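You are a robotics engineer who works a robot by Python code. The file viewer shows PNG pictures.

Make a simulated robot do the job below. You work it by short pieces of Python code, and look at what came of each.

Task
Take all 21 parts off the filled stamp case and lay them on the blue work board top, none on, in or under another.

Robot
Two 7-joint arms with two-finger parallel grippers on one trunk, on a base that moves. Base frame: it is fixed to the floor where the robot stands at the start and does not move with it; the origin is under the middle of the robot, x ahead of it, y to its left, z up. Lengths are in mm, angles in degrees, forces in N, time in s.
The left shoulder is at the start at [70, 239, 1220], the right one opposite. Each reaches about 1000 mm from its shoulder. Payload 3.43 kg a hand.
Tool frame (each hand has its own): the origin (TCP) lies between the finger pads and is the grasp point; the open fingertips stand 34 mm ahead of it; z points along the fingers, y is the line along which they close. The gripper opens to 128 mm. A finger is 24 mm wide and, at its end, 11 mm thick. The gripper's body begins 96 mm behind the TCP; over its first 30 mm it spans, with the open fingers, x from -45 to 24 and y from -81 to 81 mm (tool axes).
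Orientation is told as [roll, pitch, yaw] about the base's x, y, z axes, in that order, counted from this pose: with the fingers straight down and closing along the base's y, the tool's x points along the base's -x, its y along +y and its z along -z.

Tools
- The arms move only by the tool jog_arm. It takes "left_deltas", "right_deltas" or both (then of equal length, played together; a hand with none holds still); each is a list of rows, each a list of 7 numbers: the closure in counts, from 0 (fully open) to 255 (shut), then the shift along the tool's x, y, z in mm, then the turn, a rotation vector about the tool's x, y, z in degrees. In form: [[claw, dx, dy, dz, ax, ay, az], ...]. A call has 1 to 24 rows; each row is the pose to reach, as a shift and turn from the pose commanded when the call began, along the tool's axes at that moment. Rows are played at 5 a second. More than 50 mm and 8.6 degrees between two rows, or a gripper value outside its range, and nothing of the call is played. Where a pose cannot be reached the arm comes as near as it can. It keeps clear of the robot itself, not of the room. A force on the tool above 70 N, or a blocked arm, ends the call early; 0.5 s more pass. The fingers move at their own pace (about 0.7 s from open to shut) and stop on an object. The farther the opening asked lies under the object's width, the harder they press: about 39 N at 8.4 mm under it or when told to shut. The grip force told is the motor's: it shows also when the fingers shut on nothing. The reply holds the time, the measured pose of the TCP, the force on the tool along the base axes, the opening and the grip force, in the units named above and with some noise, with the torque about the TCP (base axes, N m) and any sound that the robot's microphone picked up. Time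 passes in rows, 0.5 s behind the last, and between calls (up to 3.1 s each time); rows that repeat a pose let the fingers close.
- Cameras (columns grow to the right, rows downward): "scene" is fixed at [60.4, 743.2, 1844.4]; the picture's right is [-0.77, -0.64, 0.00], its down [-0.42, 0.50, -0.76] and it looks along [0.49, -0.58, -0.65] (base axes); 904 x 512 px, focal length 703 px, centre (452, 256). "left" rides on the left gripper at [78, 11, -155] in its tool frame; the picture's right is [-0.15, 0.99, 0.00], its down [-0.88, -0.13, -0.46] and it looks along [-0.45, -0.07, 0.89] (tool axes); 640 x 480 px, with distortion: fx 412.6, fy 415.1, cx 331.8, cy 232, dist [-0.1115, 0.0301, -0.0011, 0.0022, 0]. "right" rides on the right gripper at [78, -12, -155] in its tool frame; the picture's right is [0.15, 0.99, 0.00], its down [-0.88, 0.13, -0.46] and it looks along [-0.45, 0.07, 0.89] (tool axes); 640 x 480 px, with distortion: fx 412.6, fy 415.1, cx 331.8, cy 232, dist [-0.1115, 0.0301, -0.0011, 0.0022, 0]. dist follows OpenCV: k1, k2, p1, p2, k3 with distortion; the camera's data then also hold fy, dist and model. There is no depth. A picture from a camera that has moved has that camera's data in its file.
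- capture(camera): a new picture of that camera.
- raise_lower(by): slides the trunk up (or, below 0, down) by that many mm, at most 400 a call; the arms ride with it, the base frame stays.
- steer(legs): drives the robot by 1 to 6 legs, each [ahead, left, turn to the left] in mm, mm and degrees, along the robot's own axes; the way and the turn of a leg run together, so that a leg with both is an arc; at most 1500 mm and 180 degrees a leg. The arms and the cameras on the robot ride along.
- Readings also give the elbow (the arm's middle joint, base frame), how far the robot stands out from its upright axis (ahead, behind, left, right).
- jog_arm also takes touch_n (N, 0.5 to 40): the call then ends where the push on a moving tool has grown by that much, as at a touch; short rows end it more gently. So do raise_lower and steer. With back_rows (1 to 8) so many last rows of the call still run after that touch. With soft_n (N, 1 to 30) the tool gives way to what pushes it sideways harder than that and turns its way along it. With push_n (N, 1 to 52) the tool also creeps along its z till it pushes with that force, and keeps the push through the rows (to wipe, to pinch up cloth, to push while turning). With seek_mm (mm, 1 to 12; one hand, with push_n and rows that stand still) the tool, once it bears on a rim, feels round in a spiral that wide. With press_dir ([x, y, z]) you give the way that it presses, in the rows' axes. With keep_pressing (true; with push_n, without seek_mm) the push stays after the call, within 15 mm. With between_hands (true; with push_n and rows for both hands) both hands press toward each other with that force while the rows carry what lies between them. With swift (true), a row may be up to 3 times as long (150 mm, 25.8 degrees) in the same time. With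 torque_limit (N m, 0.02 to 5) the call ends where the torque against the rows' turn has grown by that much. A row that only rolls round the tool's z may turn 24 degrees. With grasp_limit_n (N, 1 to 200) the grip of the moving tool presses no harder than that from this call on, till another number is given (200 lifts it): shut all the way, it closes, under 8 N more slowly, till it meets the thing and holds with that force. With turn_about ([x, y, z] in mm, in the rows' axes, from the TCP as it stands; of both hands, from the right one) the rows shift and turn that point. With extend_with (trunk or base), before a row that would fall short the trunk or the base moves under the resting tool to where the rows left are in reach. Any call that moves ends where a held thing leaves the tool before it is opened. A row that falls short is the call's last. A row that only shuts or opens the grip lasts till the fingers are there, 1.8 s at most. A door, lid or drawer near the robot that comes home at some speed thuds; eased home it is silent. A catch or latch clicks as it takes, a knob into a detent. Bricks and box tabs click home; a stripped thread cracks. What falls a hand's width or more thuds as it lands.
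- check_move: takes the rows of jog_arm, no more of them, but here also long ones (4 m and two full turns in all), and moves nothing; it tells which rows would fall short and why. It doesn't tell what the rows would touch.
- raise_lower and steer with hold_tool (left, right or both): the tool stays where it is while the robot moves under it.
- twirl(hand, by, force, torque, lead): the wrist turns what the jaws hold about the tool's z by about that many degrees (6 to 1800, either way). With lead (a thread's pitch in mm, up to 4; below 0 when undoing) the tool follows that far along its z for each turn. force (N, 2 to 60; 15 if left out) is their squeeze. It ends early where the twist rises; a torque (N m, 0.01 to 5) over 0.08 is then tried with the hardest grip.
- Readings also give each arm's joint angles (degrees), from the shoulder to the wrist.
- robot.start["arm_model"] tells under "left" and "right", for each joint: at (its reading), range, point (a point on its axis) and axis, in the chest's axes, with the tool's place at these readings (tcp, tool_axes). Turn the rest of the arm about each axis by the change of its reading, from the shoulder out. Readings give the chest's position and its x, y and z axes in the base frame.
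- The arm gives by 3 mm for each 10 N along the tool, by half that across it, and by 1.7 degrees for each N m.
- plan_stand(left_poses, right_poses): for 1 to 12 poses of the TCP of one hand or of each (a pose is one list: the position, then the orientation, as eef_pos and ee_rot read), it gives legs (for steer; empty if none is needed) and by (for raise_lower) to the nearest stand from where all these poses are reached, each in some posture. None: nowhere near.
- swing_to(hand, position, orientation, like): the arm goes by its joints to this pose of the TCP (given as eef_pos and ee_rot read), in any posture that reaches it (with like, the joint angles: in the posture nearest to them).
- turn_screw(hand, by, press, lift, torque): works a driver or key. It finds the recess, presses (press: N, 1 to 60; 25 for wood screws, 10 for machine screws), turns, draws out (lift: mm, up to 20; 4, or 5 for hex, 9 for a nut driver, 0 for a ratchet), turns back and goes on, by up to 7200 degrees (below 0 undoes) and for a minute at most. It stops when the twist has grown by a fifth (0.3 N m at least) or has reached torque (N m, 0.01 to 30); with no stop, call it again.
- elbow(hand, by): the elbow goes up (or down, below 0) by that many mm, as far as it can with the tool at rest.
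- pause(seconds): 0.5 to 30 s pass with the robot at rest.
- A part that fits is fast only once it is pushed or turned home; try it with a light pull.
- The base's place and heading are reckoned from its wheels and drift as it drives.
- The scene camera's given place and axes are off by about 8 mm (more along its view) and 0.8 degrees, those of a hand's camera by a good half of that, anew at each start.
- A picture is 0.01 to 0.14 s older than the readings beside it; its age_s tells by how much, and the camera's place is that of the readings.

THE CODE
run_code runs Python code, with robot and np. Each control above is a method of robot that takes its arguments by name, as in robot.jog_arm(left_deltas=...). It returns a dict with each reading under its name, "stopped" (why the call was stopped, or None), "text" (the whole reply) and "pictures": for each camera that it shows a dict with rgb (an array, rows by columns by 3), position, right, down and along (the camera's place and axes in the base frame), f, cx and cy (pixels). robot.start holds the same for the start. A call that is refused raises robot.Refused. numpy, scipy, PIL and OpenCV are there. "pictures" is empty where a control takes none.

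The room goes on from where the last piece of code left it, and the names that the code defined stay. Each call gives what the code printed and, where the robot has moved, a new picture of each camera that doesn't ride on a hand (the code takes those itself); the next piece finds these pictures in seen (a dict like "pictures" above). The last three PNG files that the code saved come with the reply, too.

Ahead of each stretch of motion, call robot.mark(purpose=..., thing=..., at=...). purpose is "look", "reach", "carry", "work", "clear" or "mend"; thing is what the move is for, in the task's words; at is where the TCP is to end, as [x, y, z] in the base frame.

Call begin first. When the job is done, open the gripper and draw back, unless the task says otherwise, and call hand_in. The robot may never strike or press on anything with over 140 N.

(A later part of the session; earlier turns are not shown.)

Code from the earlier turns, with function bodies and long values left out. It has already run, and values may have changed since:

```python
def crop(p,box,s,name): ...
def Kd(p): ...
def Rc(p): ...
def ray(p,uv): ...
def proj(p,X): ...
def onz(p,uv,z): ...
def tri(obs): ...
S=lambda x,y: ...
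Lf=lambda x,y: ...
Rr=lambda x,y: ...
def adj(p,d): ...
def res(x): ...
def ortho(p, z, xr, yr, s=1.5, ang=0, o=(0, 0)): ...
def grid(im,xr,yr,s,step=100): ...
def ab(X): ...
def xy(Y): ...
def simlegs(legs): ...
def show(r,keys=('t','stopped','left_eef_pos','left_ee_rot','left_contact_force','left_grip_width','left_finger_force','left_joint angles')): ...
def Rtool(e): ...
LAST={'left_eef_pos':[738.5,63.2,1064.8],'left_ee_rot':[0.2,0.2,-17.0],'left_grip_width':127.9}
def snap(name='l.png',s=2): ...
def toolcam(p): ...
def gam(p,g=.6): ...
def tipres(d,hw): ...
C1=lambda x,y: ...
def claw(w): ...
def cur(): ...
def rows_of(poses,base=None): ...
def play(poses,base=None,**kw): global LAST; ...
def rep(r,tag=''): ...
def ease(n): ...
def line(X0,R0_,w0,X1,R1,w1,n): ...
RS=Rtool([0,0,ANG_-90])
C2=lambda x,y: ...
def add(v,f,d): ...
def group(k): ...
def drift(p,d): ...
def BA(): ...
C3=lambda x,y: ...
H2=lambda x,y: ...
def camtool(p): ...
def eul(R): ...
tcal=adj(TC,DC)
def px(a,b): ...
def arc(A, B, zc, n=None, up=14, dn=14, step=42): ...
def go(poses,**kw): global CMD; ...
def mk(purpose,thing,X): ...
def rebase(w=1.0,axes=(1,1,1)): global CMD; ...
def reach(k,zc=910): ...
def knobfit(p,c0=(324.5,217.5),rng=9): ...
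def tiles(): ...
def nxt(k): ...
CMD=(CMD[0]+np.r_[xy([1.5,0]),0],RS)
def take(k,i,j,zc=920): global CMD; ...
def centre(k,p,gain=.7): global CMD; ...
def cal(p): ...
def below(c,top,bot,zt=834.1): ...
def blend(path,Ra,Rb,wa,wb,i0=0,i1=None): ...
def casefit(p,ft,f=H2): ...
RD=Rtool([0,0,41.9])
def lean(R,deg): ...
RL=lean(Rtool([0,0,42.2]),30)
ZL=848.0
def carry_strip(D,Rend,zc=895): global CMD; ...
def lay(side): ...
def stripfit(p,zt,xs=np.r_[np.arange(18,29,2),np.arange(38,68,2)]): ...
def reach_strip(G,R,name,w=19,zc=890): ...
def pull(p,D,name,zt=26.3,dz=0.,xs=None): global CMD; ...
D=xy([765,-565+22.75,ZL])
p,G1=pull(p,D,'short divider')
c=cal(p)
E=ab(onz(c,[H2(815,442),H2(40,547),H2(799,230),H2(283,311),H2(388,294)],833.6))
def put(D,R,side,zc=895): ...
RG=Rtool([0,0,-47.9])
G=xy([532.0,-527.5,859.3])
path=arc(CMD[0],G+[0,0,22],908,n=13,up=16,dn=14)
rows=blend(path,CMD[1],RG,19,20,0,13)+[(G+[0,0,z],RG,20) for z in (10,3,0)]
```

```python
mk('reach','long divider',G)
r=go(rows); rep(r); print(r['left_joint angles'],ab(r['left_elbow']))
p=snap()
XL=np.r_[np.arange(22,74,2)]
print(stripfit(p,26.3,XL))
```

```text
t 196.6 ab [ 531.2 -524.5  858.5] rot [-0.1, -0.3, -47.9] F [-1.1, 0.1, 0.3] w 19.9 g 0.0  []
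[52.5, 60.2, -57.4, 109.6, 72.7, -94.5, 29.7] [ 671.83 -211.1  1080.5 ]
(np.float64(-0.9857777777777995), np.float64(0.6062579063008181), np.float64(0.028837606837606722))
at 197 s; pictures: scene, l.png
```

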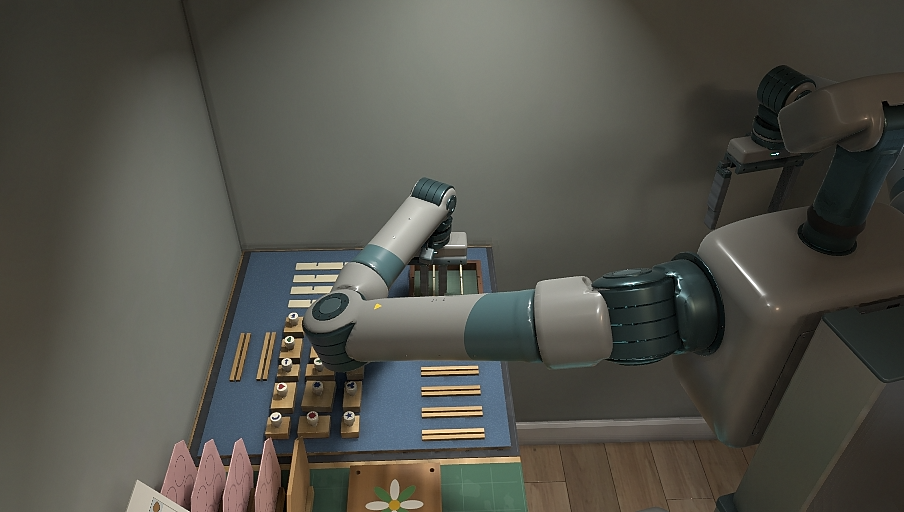

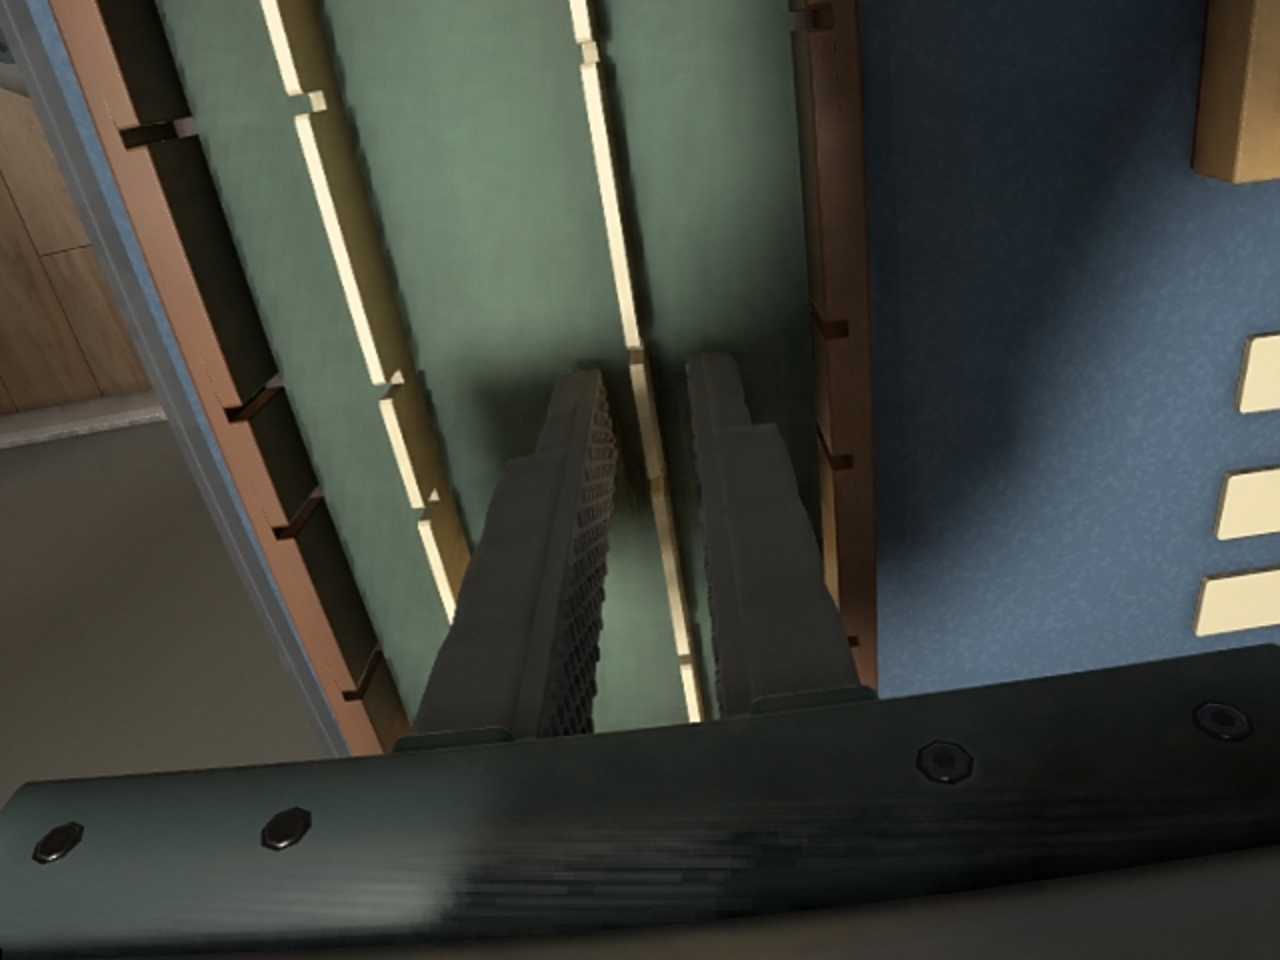

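```python
print(onz(tcal,[H2(637,355),H2(657,485),H2(588,52),H2(686,660),H2(385,391),H2(422,513)],25.5))
RL2=lean(Rtool([0,0,-48.0]),-30); print(ab(RL2[:,2]))
D=xy([650-22.75,-585,ZL])
p,G1=pull(p,D,'long divider',25.5,.5,XL)
print(robot.check_move(left_deltas=rows_of([(D,RL2,0)],CMD))['text'])
```

```text
[[ 16.59  -0.12  25.5 ]
 [-16.8   -0.75  25.5 ]
 [ 79.78   0.49  25.5 ]
 [-71.78  -1.3   25.5 ]
 [ 17.19 -59.62  25.5 ]
 [-15.73 -60.14  25.5 ]]
[ 0.5  -0.   -0.87]
strip -0.98 0.46 0.04
up t 199.0 ab [ 530.5 -525.3  890. ] rot [-0.1, -0.1, -48.4] F [0.5, 0.5, 0.1] w 2.4 g 20.5  []
every row is in reach
at 199 s; pictures: scene, l.png
```

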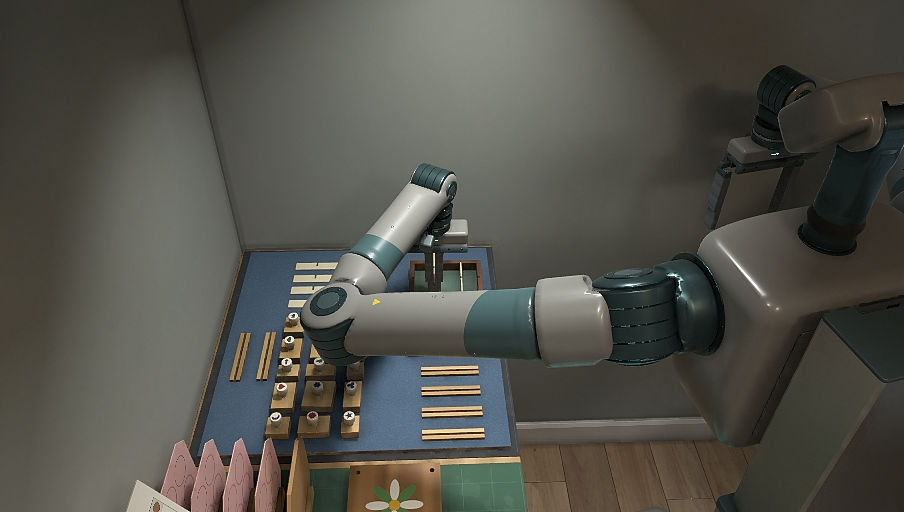

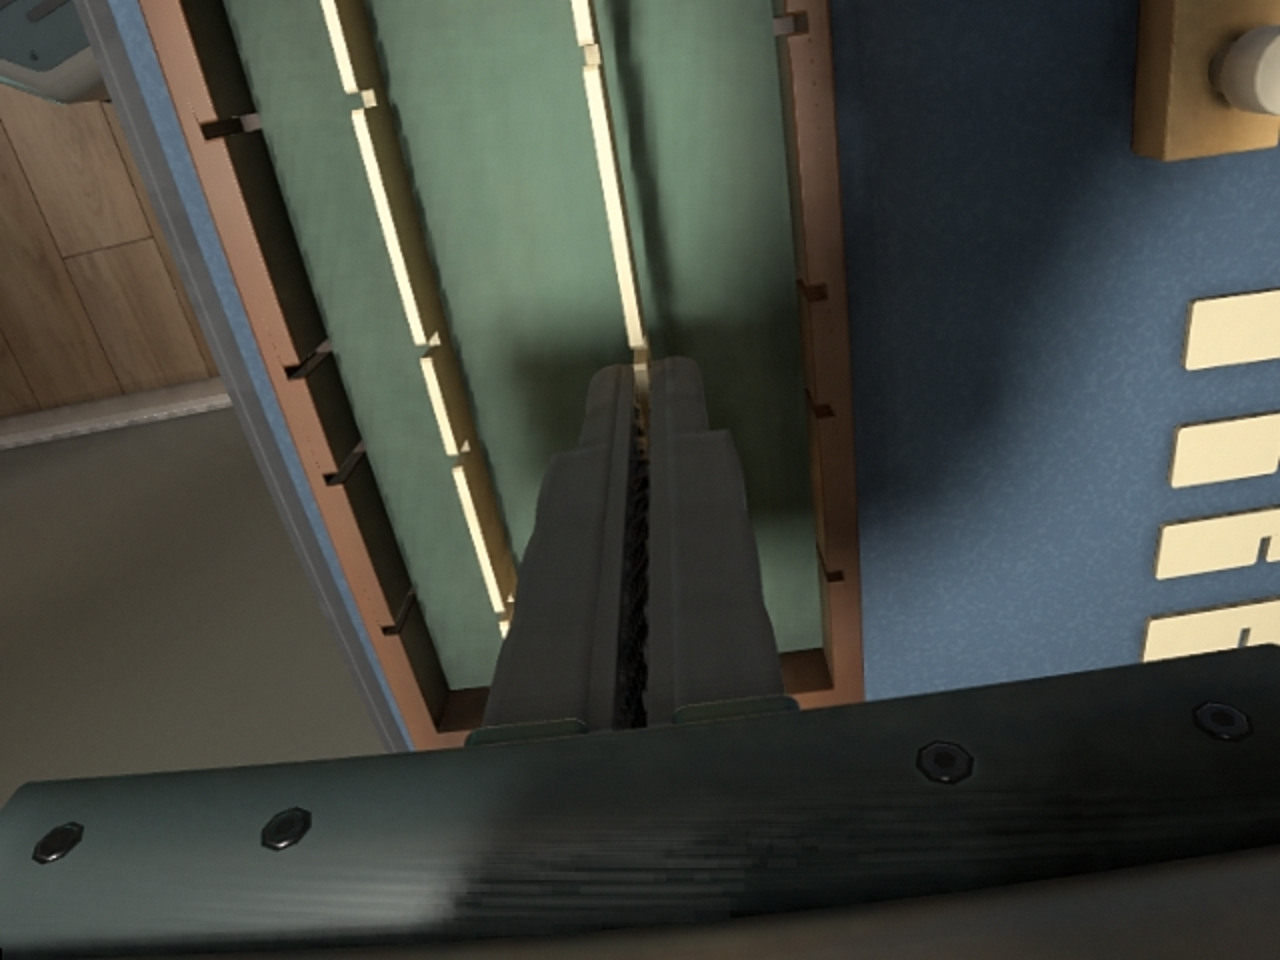

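```python
def carry_strip(D,Rend,zc=895,n=None):
    global CMD
    path=arc(CMD[0],D+[0,0,6],zc,up=8,dn=18,step=38)
    if len(path)<7: path=arc(CMD[0],D+[0,0,6],zc,up=8,dn=18,n=7)
    r=go(blend(path,CMD[1],Rend,0,0,0,len(path)-2)); rep(r,'over'); print(r['left_joint angles'],ab(r['left_elbow']))
    assert not r['stopped'] and 1.5<r['left_grip_width']<4 and abs(r['left_contact_force'][2])<4
    r=go([(D+[0,0,6-z],Rend,0) for z in (3,6,8,10,12)],touch_n=2.5); rep(r,'down')
    CMD=(np.r_[D[:2],r['left_eef_pos'][2]],Rend)
    return r
RG=CMD[1]
q=put(D,RL2,[-1.,0],zc=897)
G=xy([ab(G1)[0]-59.4,ab(G1)[1]+.5,859.8])
p=reach_strip(G,RG,'long divider',w=19,zc=892)
print(stripfit(p,26.3,XL))
```

```text
over t 201.1 ab [ 627.7 -580.1  854.8] rot [30.0, -0.2, -47.9] F [-0.6, -0.1, 0.1] w 1.9 g 19.9  []
[59.6, 53.2, -69.0, 100.1, 45.2, -103.4, 27.1] [ 648.79 -269.71 1077.4 ]
down t 202.4 ab [ 627.4 -581.6  851.3] rot [30.0, -0.1, -47.7] F [-1.1, 1.4, 1.5] w 1.9 g 19.6 STOP stopped in row 4 (left hand): the force on the tool changed by as much as was asked; the commanded pose now lies on the row's line, as far along as the tool got []
laid t 204.3 ab [ 607.7 -581.9  873. ] rot [29.9, 0.0, -47.7] F [-0.4, 0.2, 0.5] w 19.1 g 0.1  []
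at t 207.4 ab [ 469.7 -525.6  860. ] rot [-0.1, -0.2, -48.1] F [0.9, -0.2, -0.6] w 19.1 g 0.1  []
[52.0, 55.2, -57.5, 115.0, 70.9, -98.1, 38.0] [ 653.65 -238.89 1058.8 ]
(np.float64(0.6864957264956992), np.float64(0.16650055584998213), np.float64(0.03273504273504263))
at 207 s; pictures: scene, f.png, l.png
```

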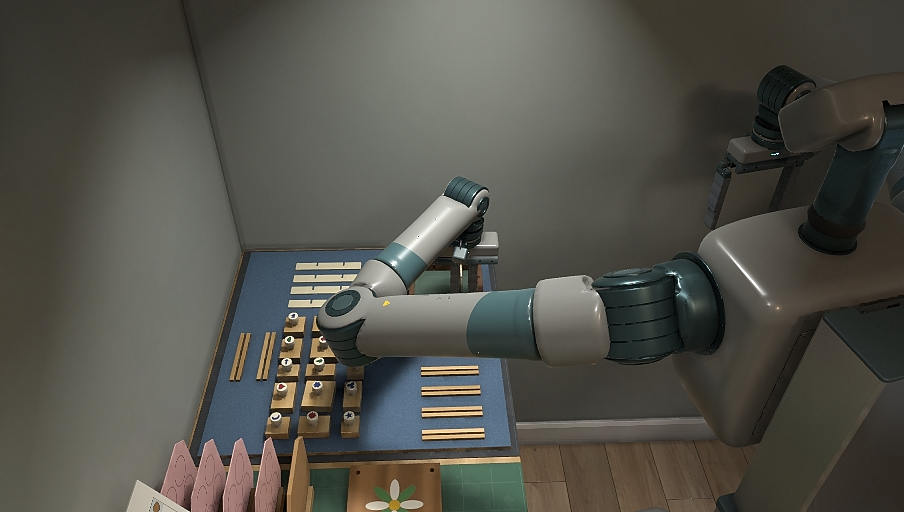

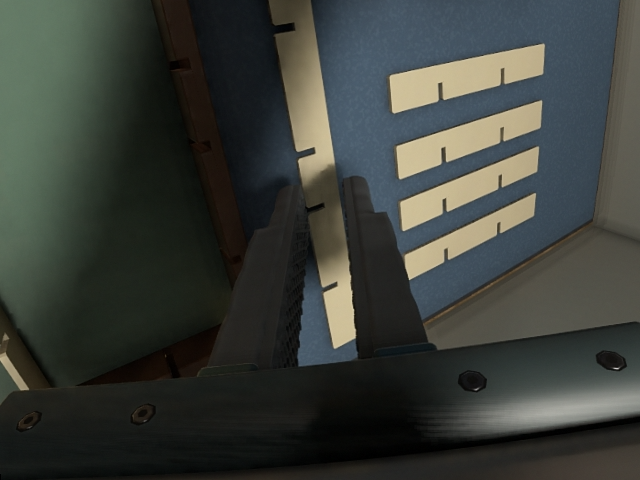

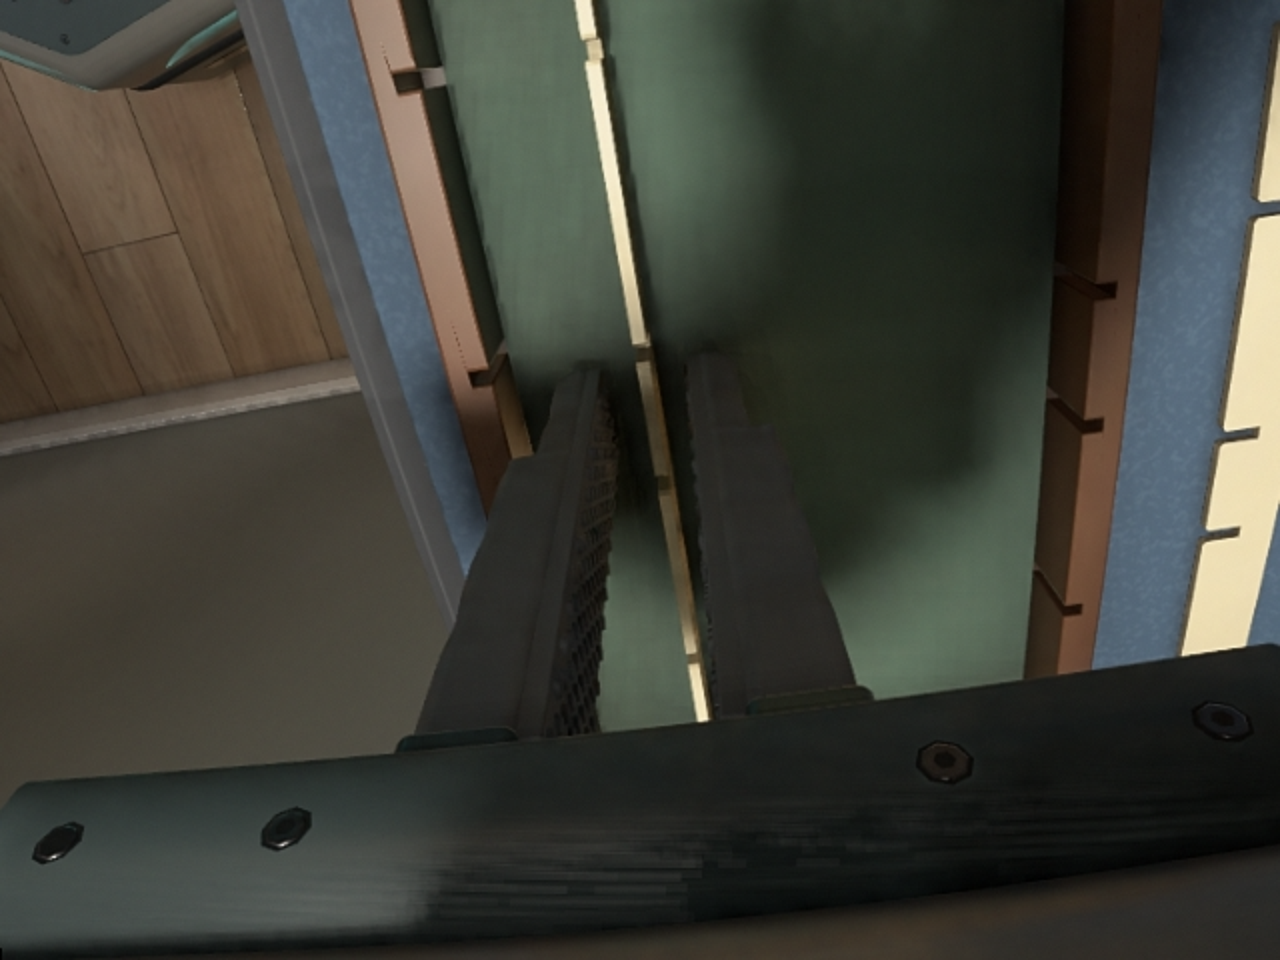

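```python
print(ab(onz(cal(q),[(334,349),(272,29),(298,153),(313,20)],811.5)))
D=xy([636-22.75,-326,ZL])
p,G1=pull(p,D,'long divider',26.3,0,XL)
path=arc(CMD[0],D+[0,0,6],897,up=8,dn=18,step=38)
print(robot.check_move(left_deltas=rows_of(blend(path,CMD[1],RL2,0,0,0,len(path)-2),CMD))['text'])
```

```text
[[ 628.07 -700.93  811.5 ]
 [ 627.84 -501.83  811.5 ]
 [ 629.3  -563.55  811.5 ]
 [ 650.26 -500.86  811.5 ]]
strip 0.69 -0.04 0.03
up t 209.7 ab [ 471.8 -524.7  889.7] rot [-0.1, 0.1, -48.3] F [0.1, -0.5, -0.8] w 2.1 g 20.8  []
every row is in reach
at 210 s; pictures: scene, l.png
```

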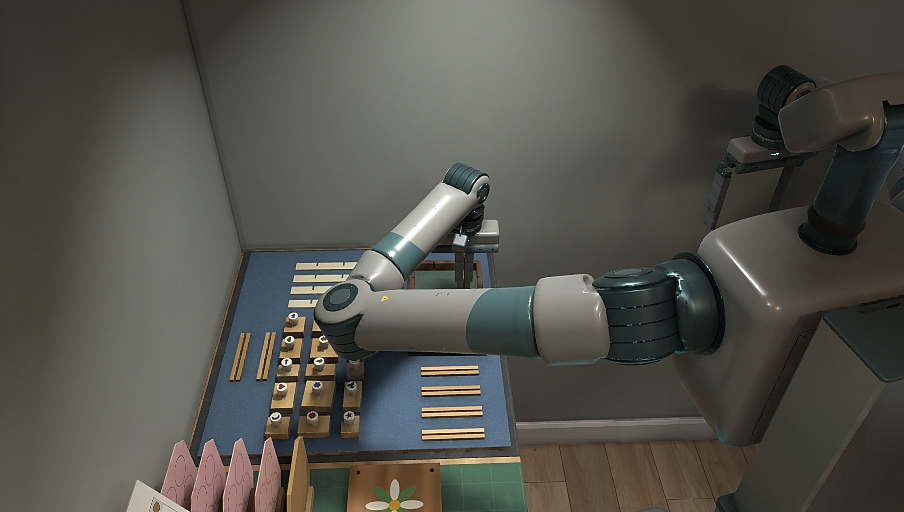

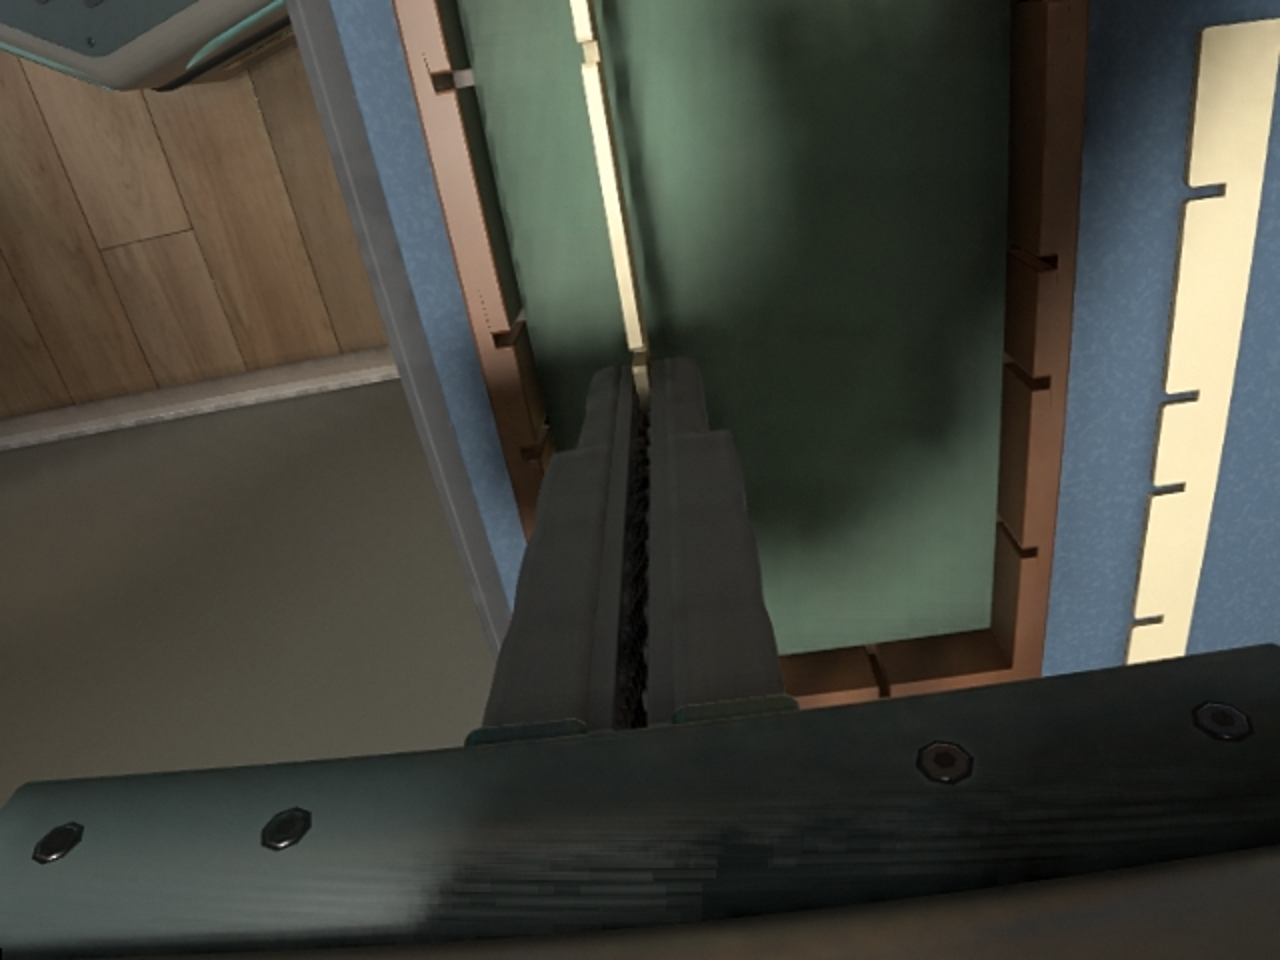

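```python
D=xy([631-22.75,-326.5,ZL]); mk('carry','long divider',D)
q=put(D,RL2,[-1.,0],zc=897)
print(LAST['left_joint angles'],ab(LAST['left_elbow']))
```

```text
over t 212.1 ab [ 610.  -323.6  849.5] rot [30.1, -0.1, -48.1] F [0.2, 0.2, -0.1] w 2.1 g 20.6  []
[37.3, 82.1, -66.1, 139.0, 42.4, -98.2, 45.4] [ 697.82  -67.96 1148.6 ]
down t 213.4 ab [ 609.8 -323.1  845.9] rot [30.2, -0.1, -48.1] F [1.2, -0.1, 0.8] w 2.1 g 20.5 STOP stopped in row 4 (left hand): the force on the tool changed by as much as was asked; the commanded pose now lies on the row's line, as far along as the tool got []
laid t 215.2 ab [ 588.  -323.9  868.3] rot [30.0, -0.1, -48.1] F [0.0, 0.1, 0.2] w 19.2 g 0.0  []
[38.8, 80.1, -64.5, 142.7, 44.9, -103.9, 47.6] [ 694.33  -78.96 1139.4 ]
at 215 s; pictures: scene, f.png
```

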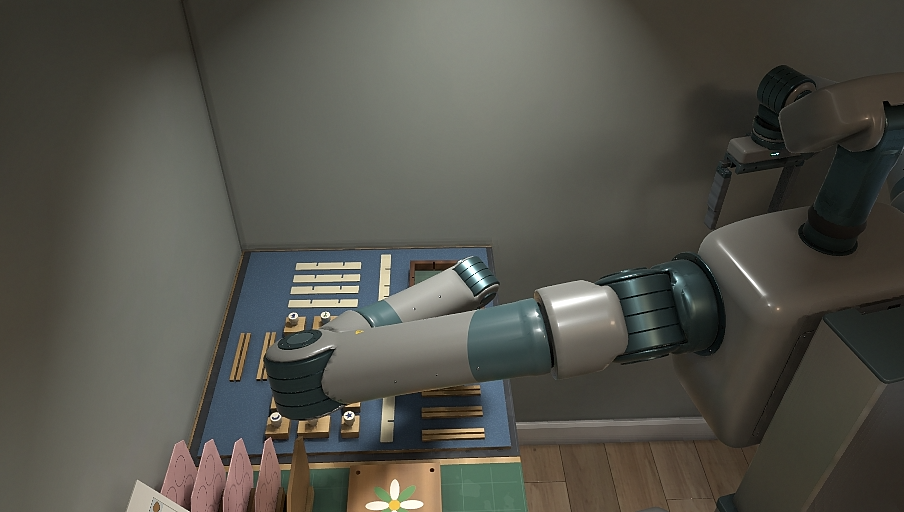

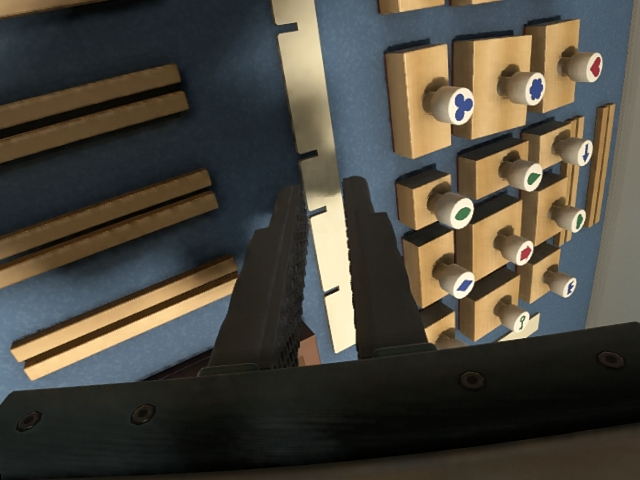

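```python
T=xy([660,-430,1030])
X0,R=CMD; Mid=X0+np.r_[xy([15,-15]),110]
ts=ease(8); path=[(1-t)**2*X0+2*t*(1-t)*Mid+t*t*T for t in ts]
rows=blend(path,R,RS,19,128,0,8)
print(robot.check_move(left_deltas=rows_of(rows,CMD))['text'])
mk('clear','long divider',T)
r=go(rows); rep(r); print(r['left_joint angles'],ab(r['left_elbow']))
p=snap()
sc=robot.capture(camera='scene')['pictures']['scene']
crop(gam(sc,.8),(170,220,560,512),4,'s.png')
```

```text
every row is in reach
 t 217.3 ab [ 661.1 -426.4 1034.3] rot [-0.2, -0.2, -47.6] F [0.5, 0.0, -0.5] w 127.8 g 0.1  []
[58.7, 79.7, -44.0, 109.2, 89.9, -105.7, 13.6] [ 699.96  -99.99 1177.7 ]
at 217 s; pictures: scene, l.png, s.png
```

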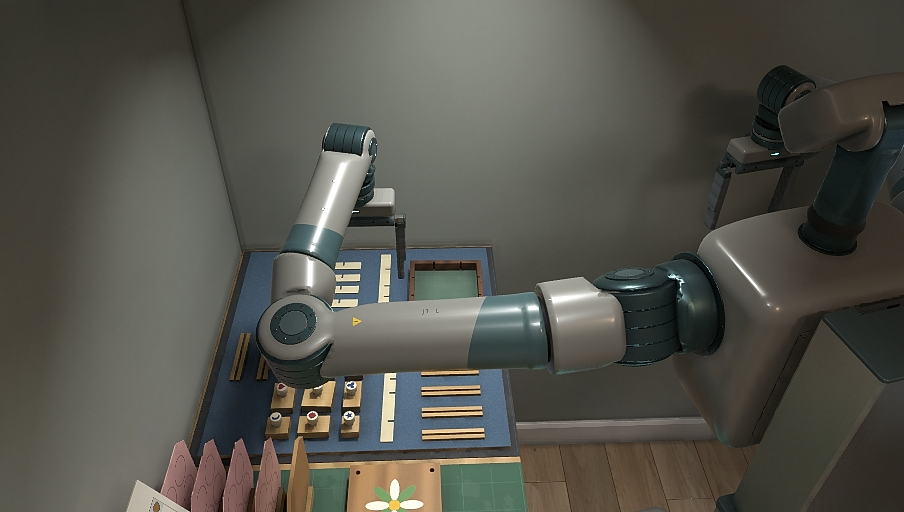

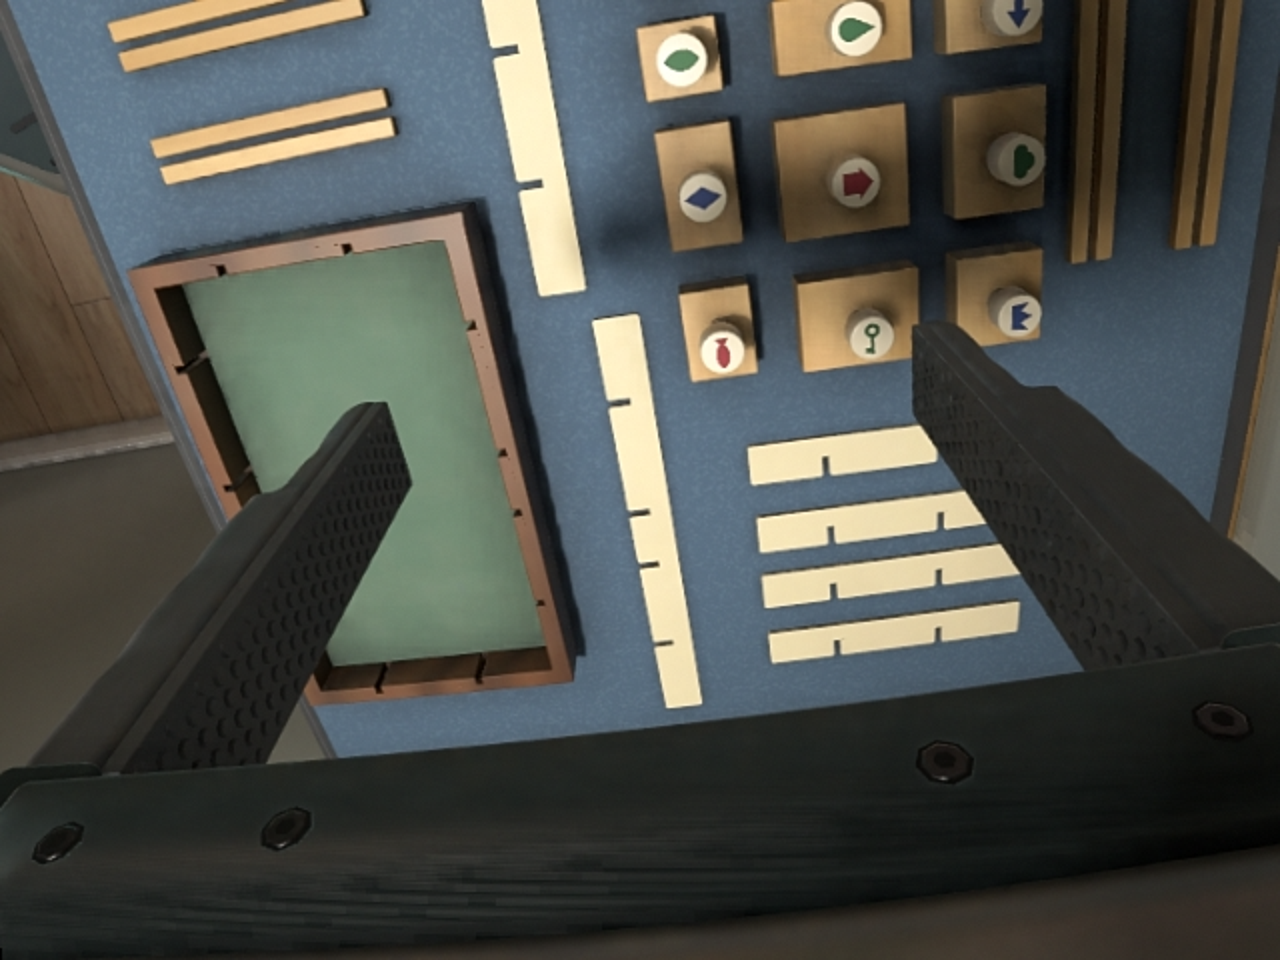

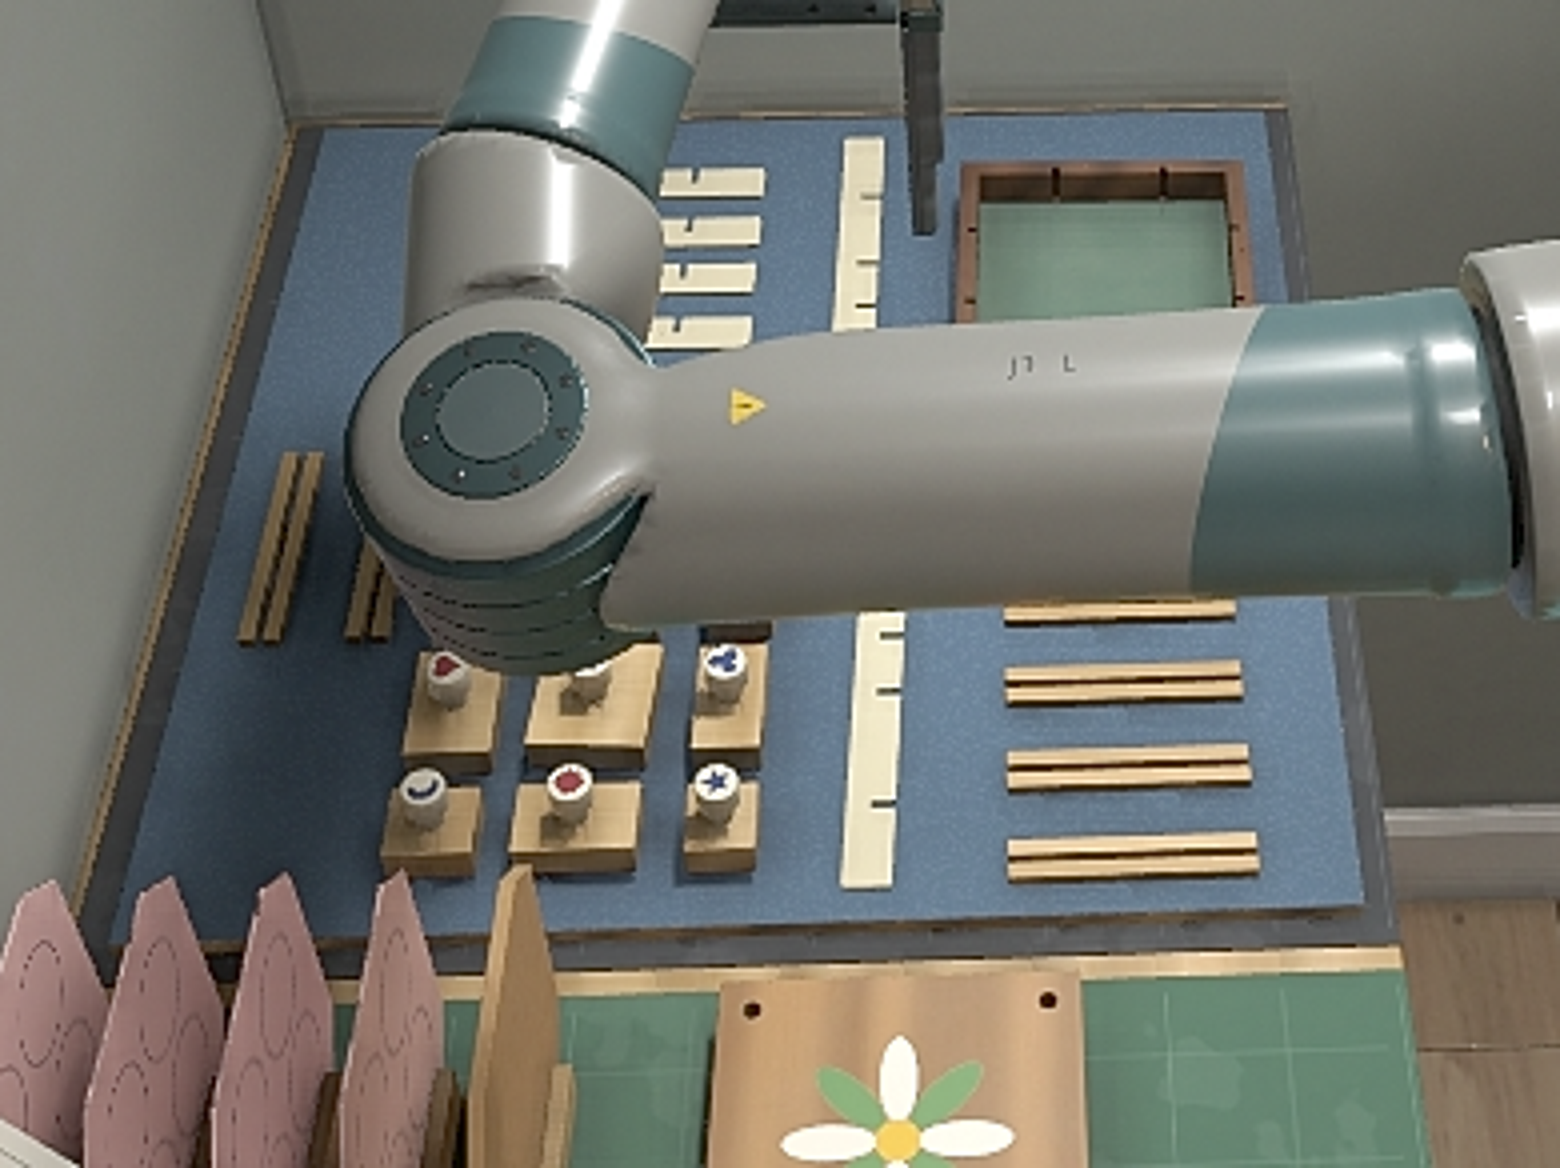

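Request:
hand_in()

```text
Handed in.
```

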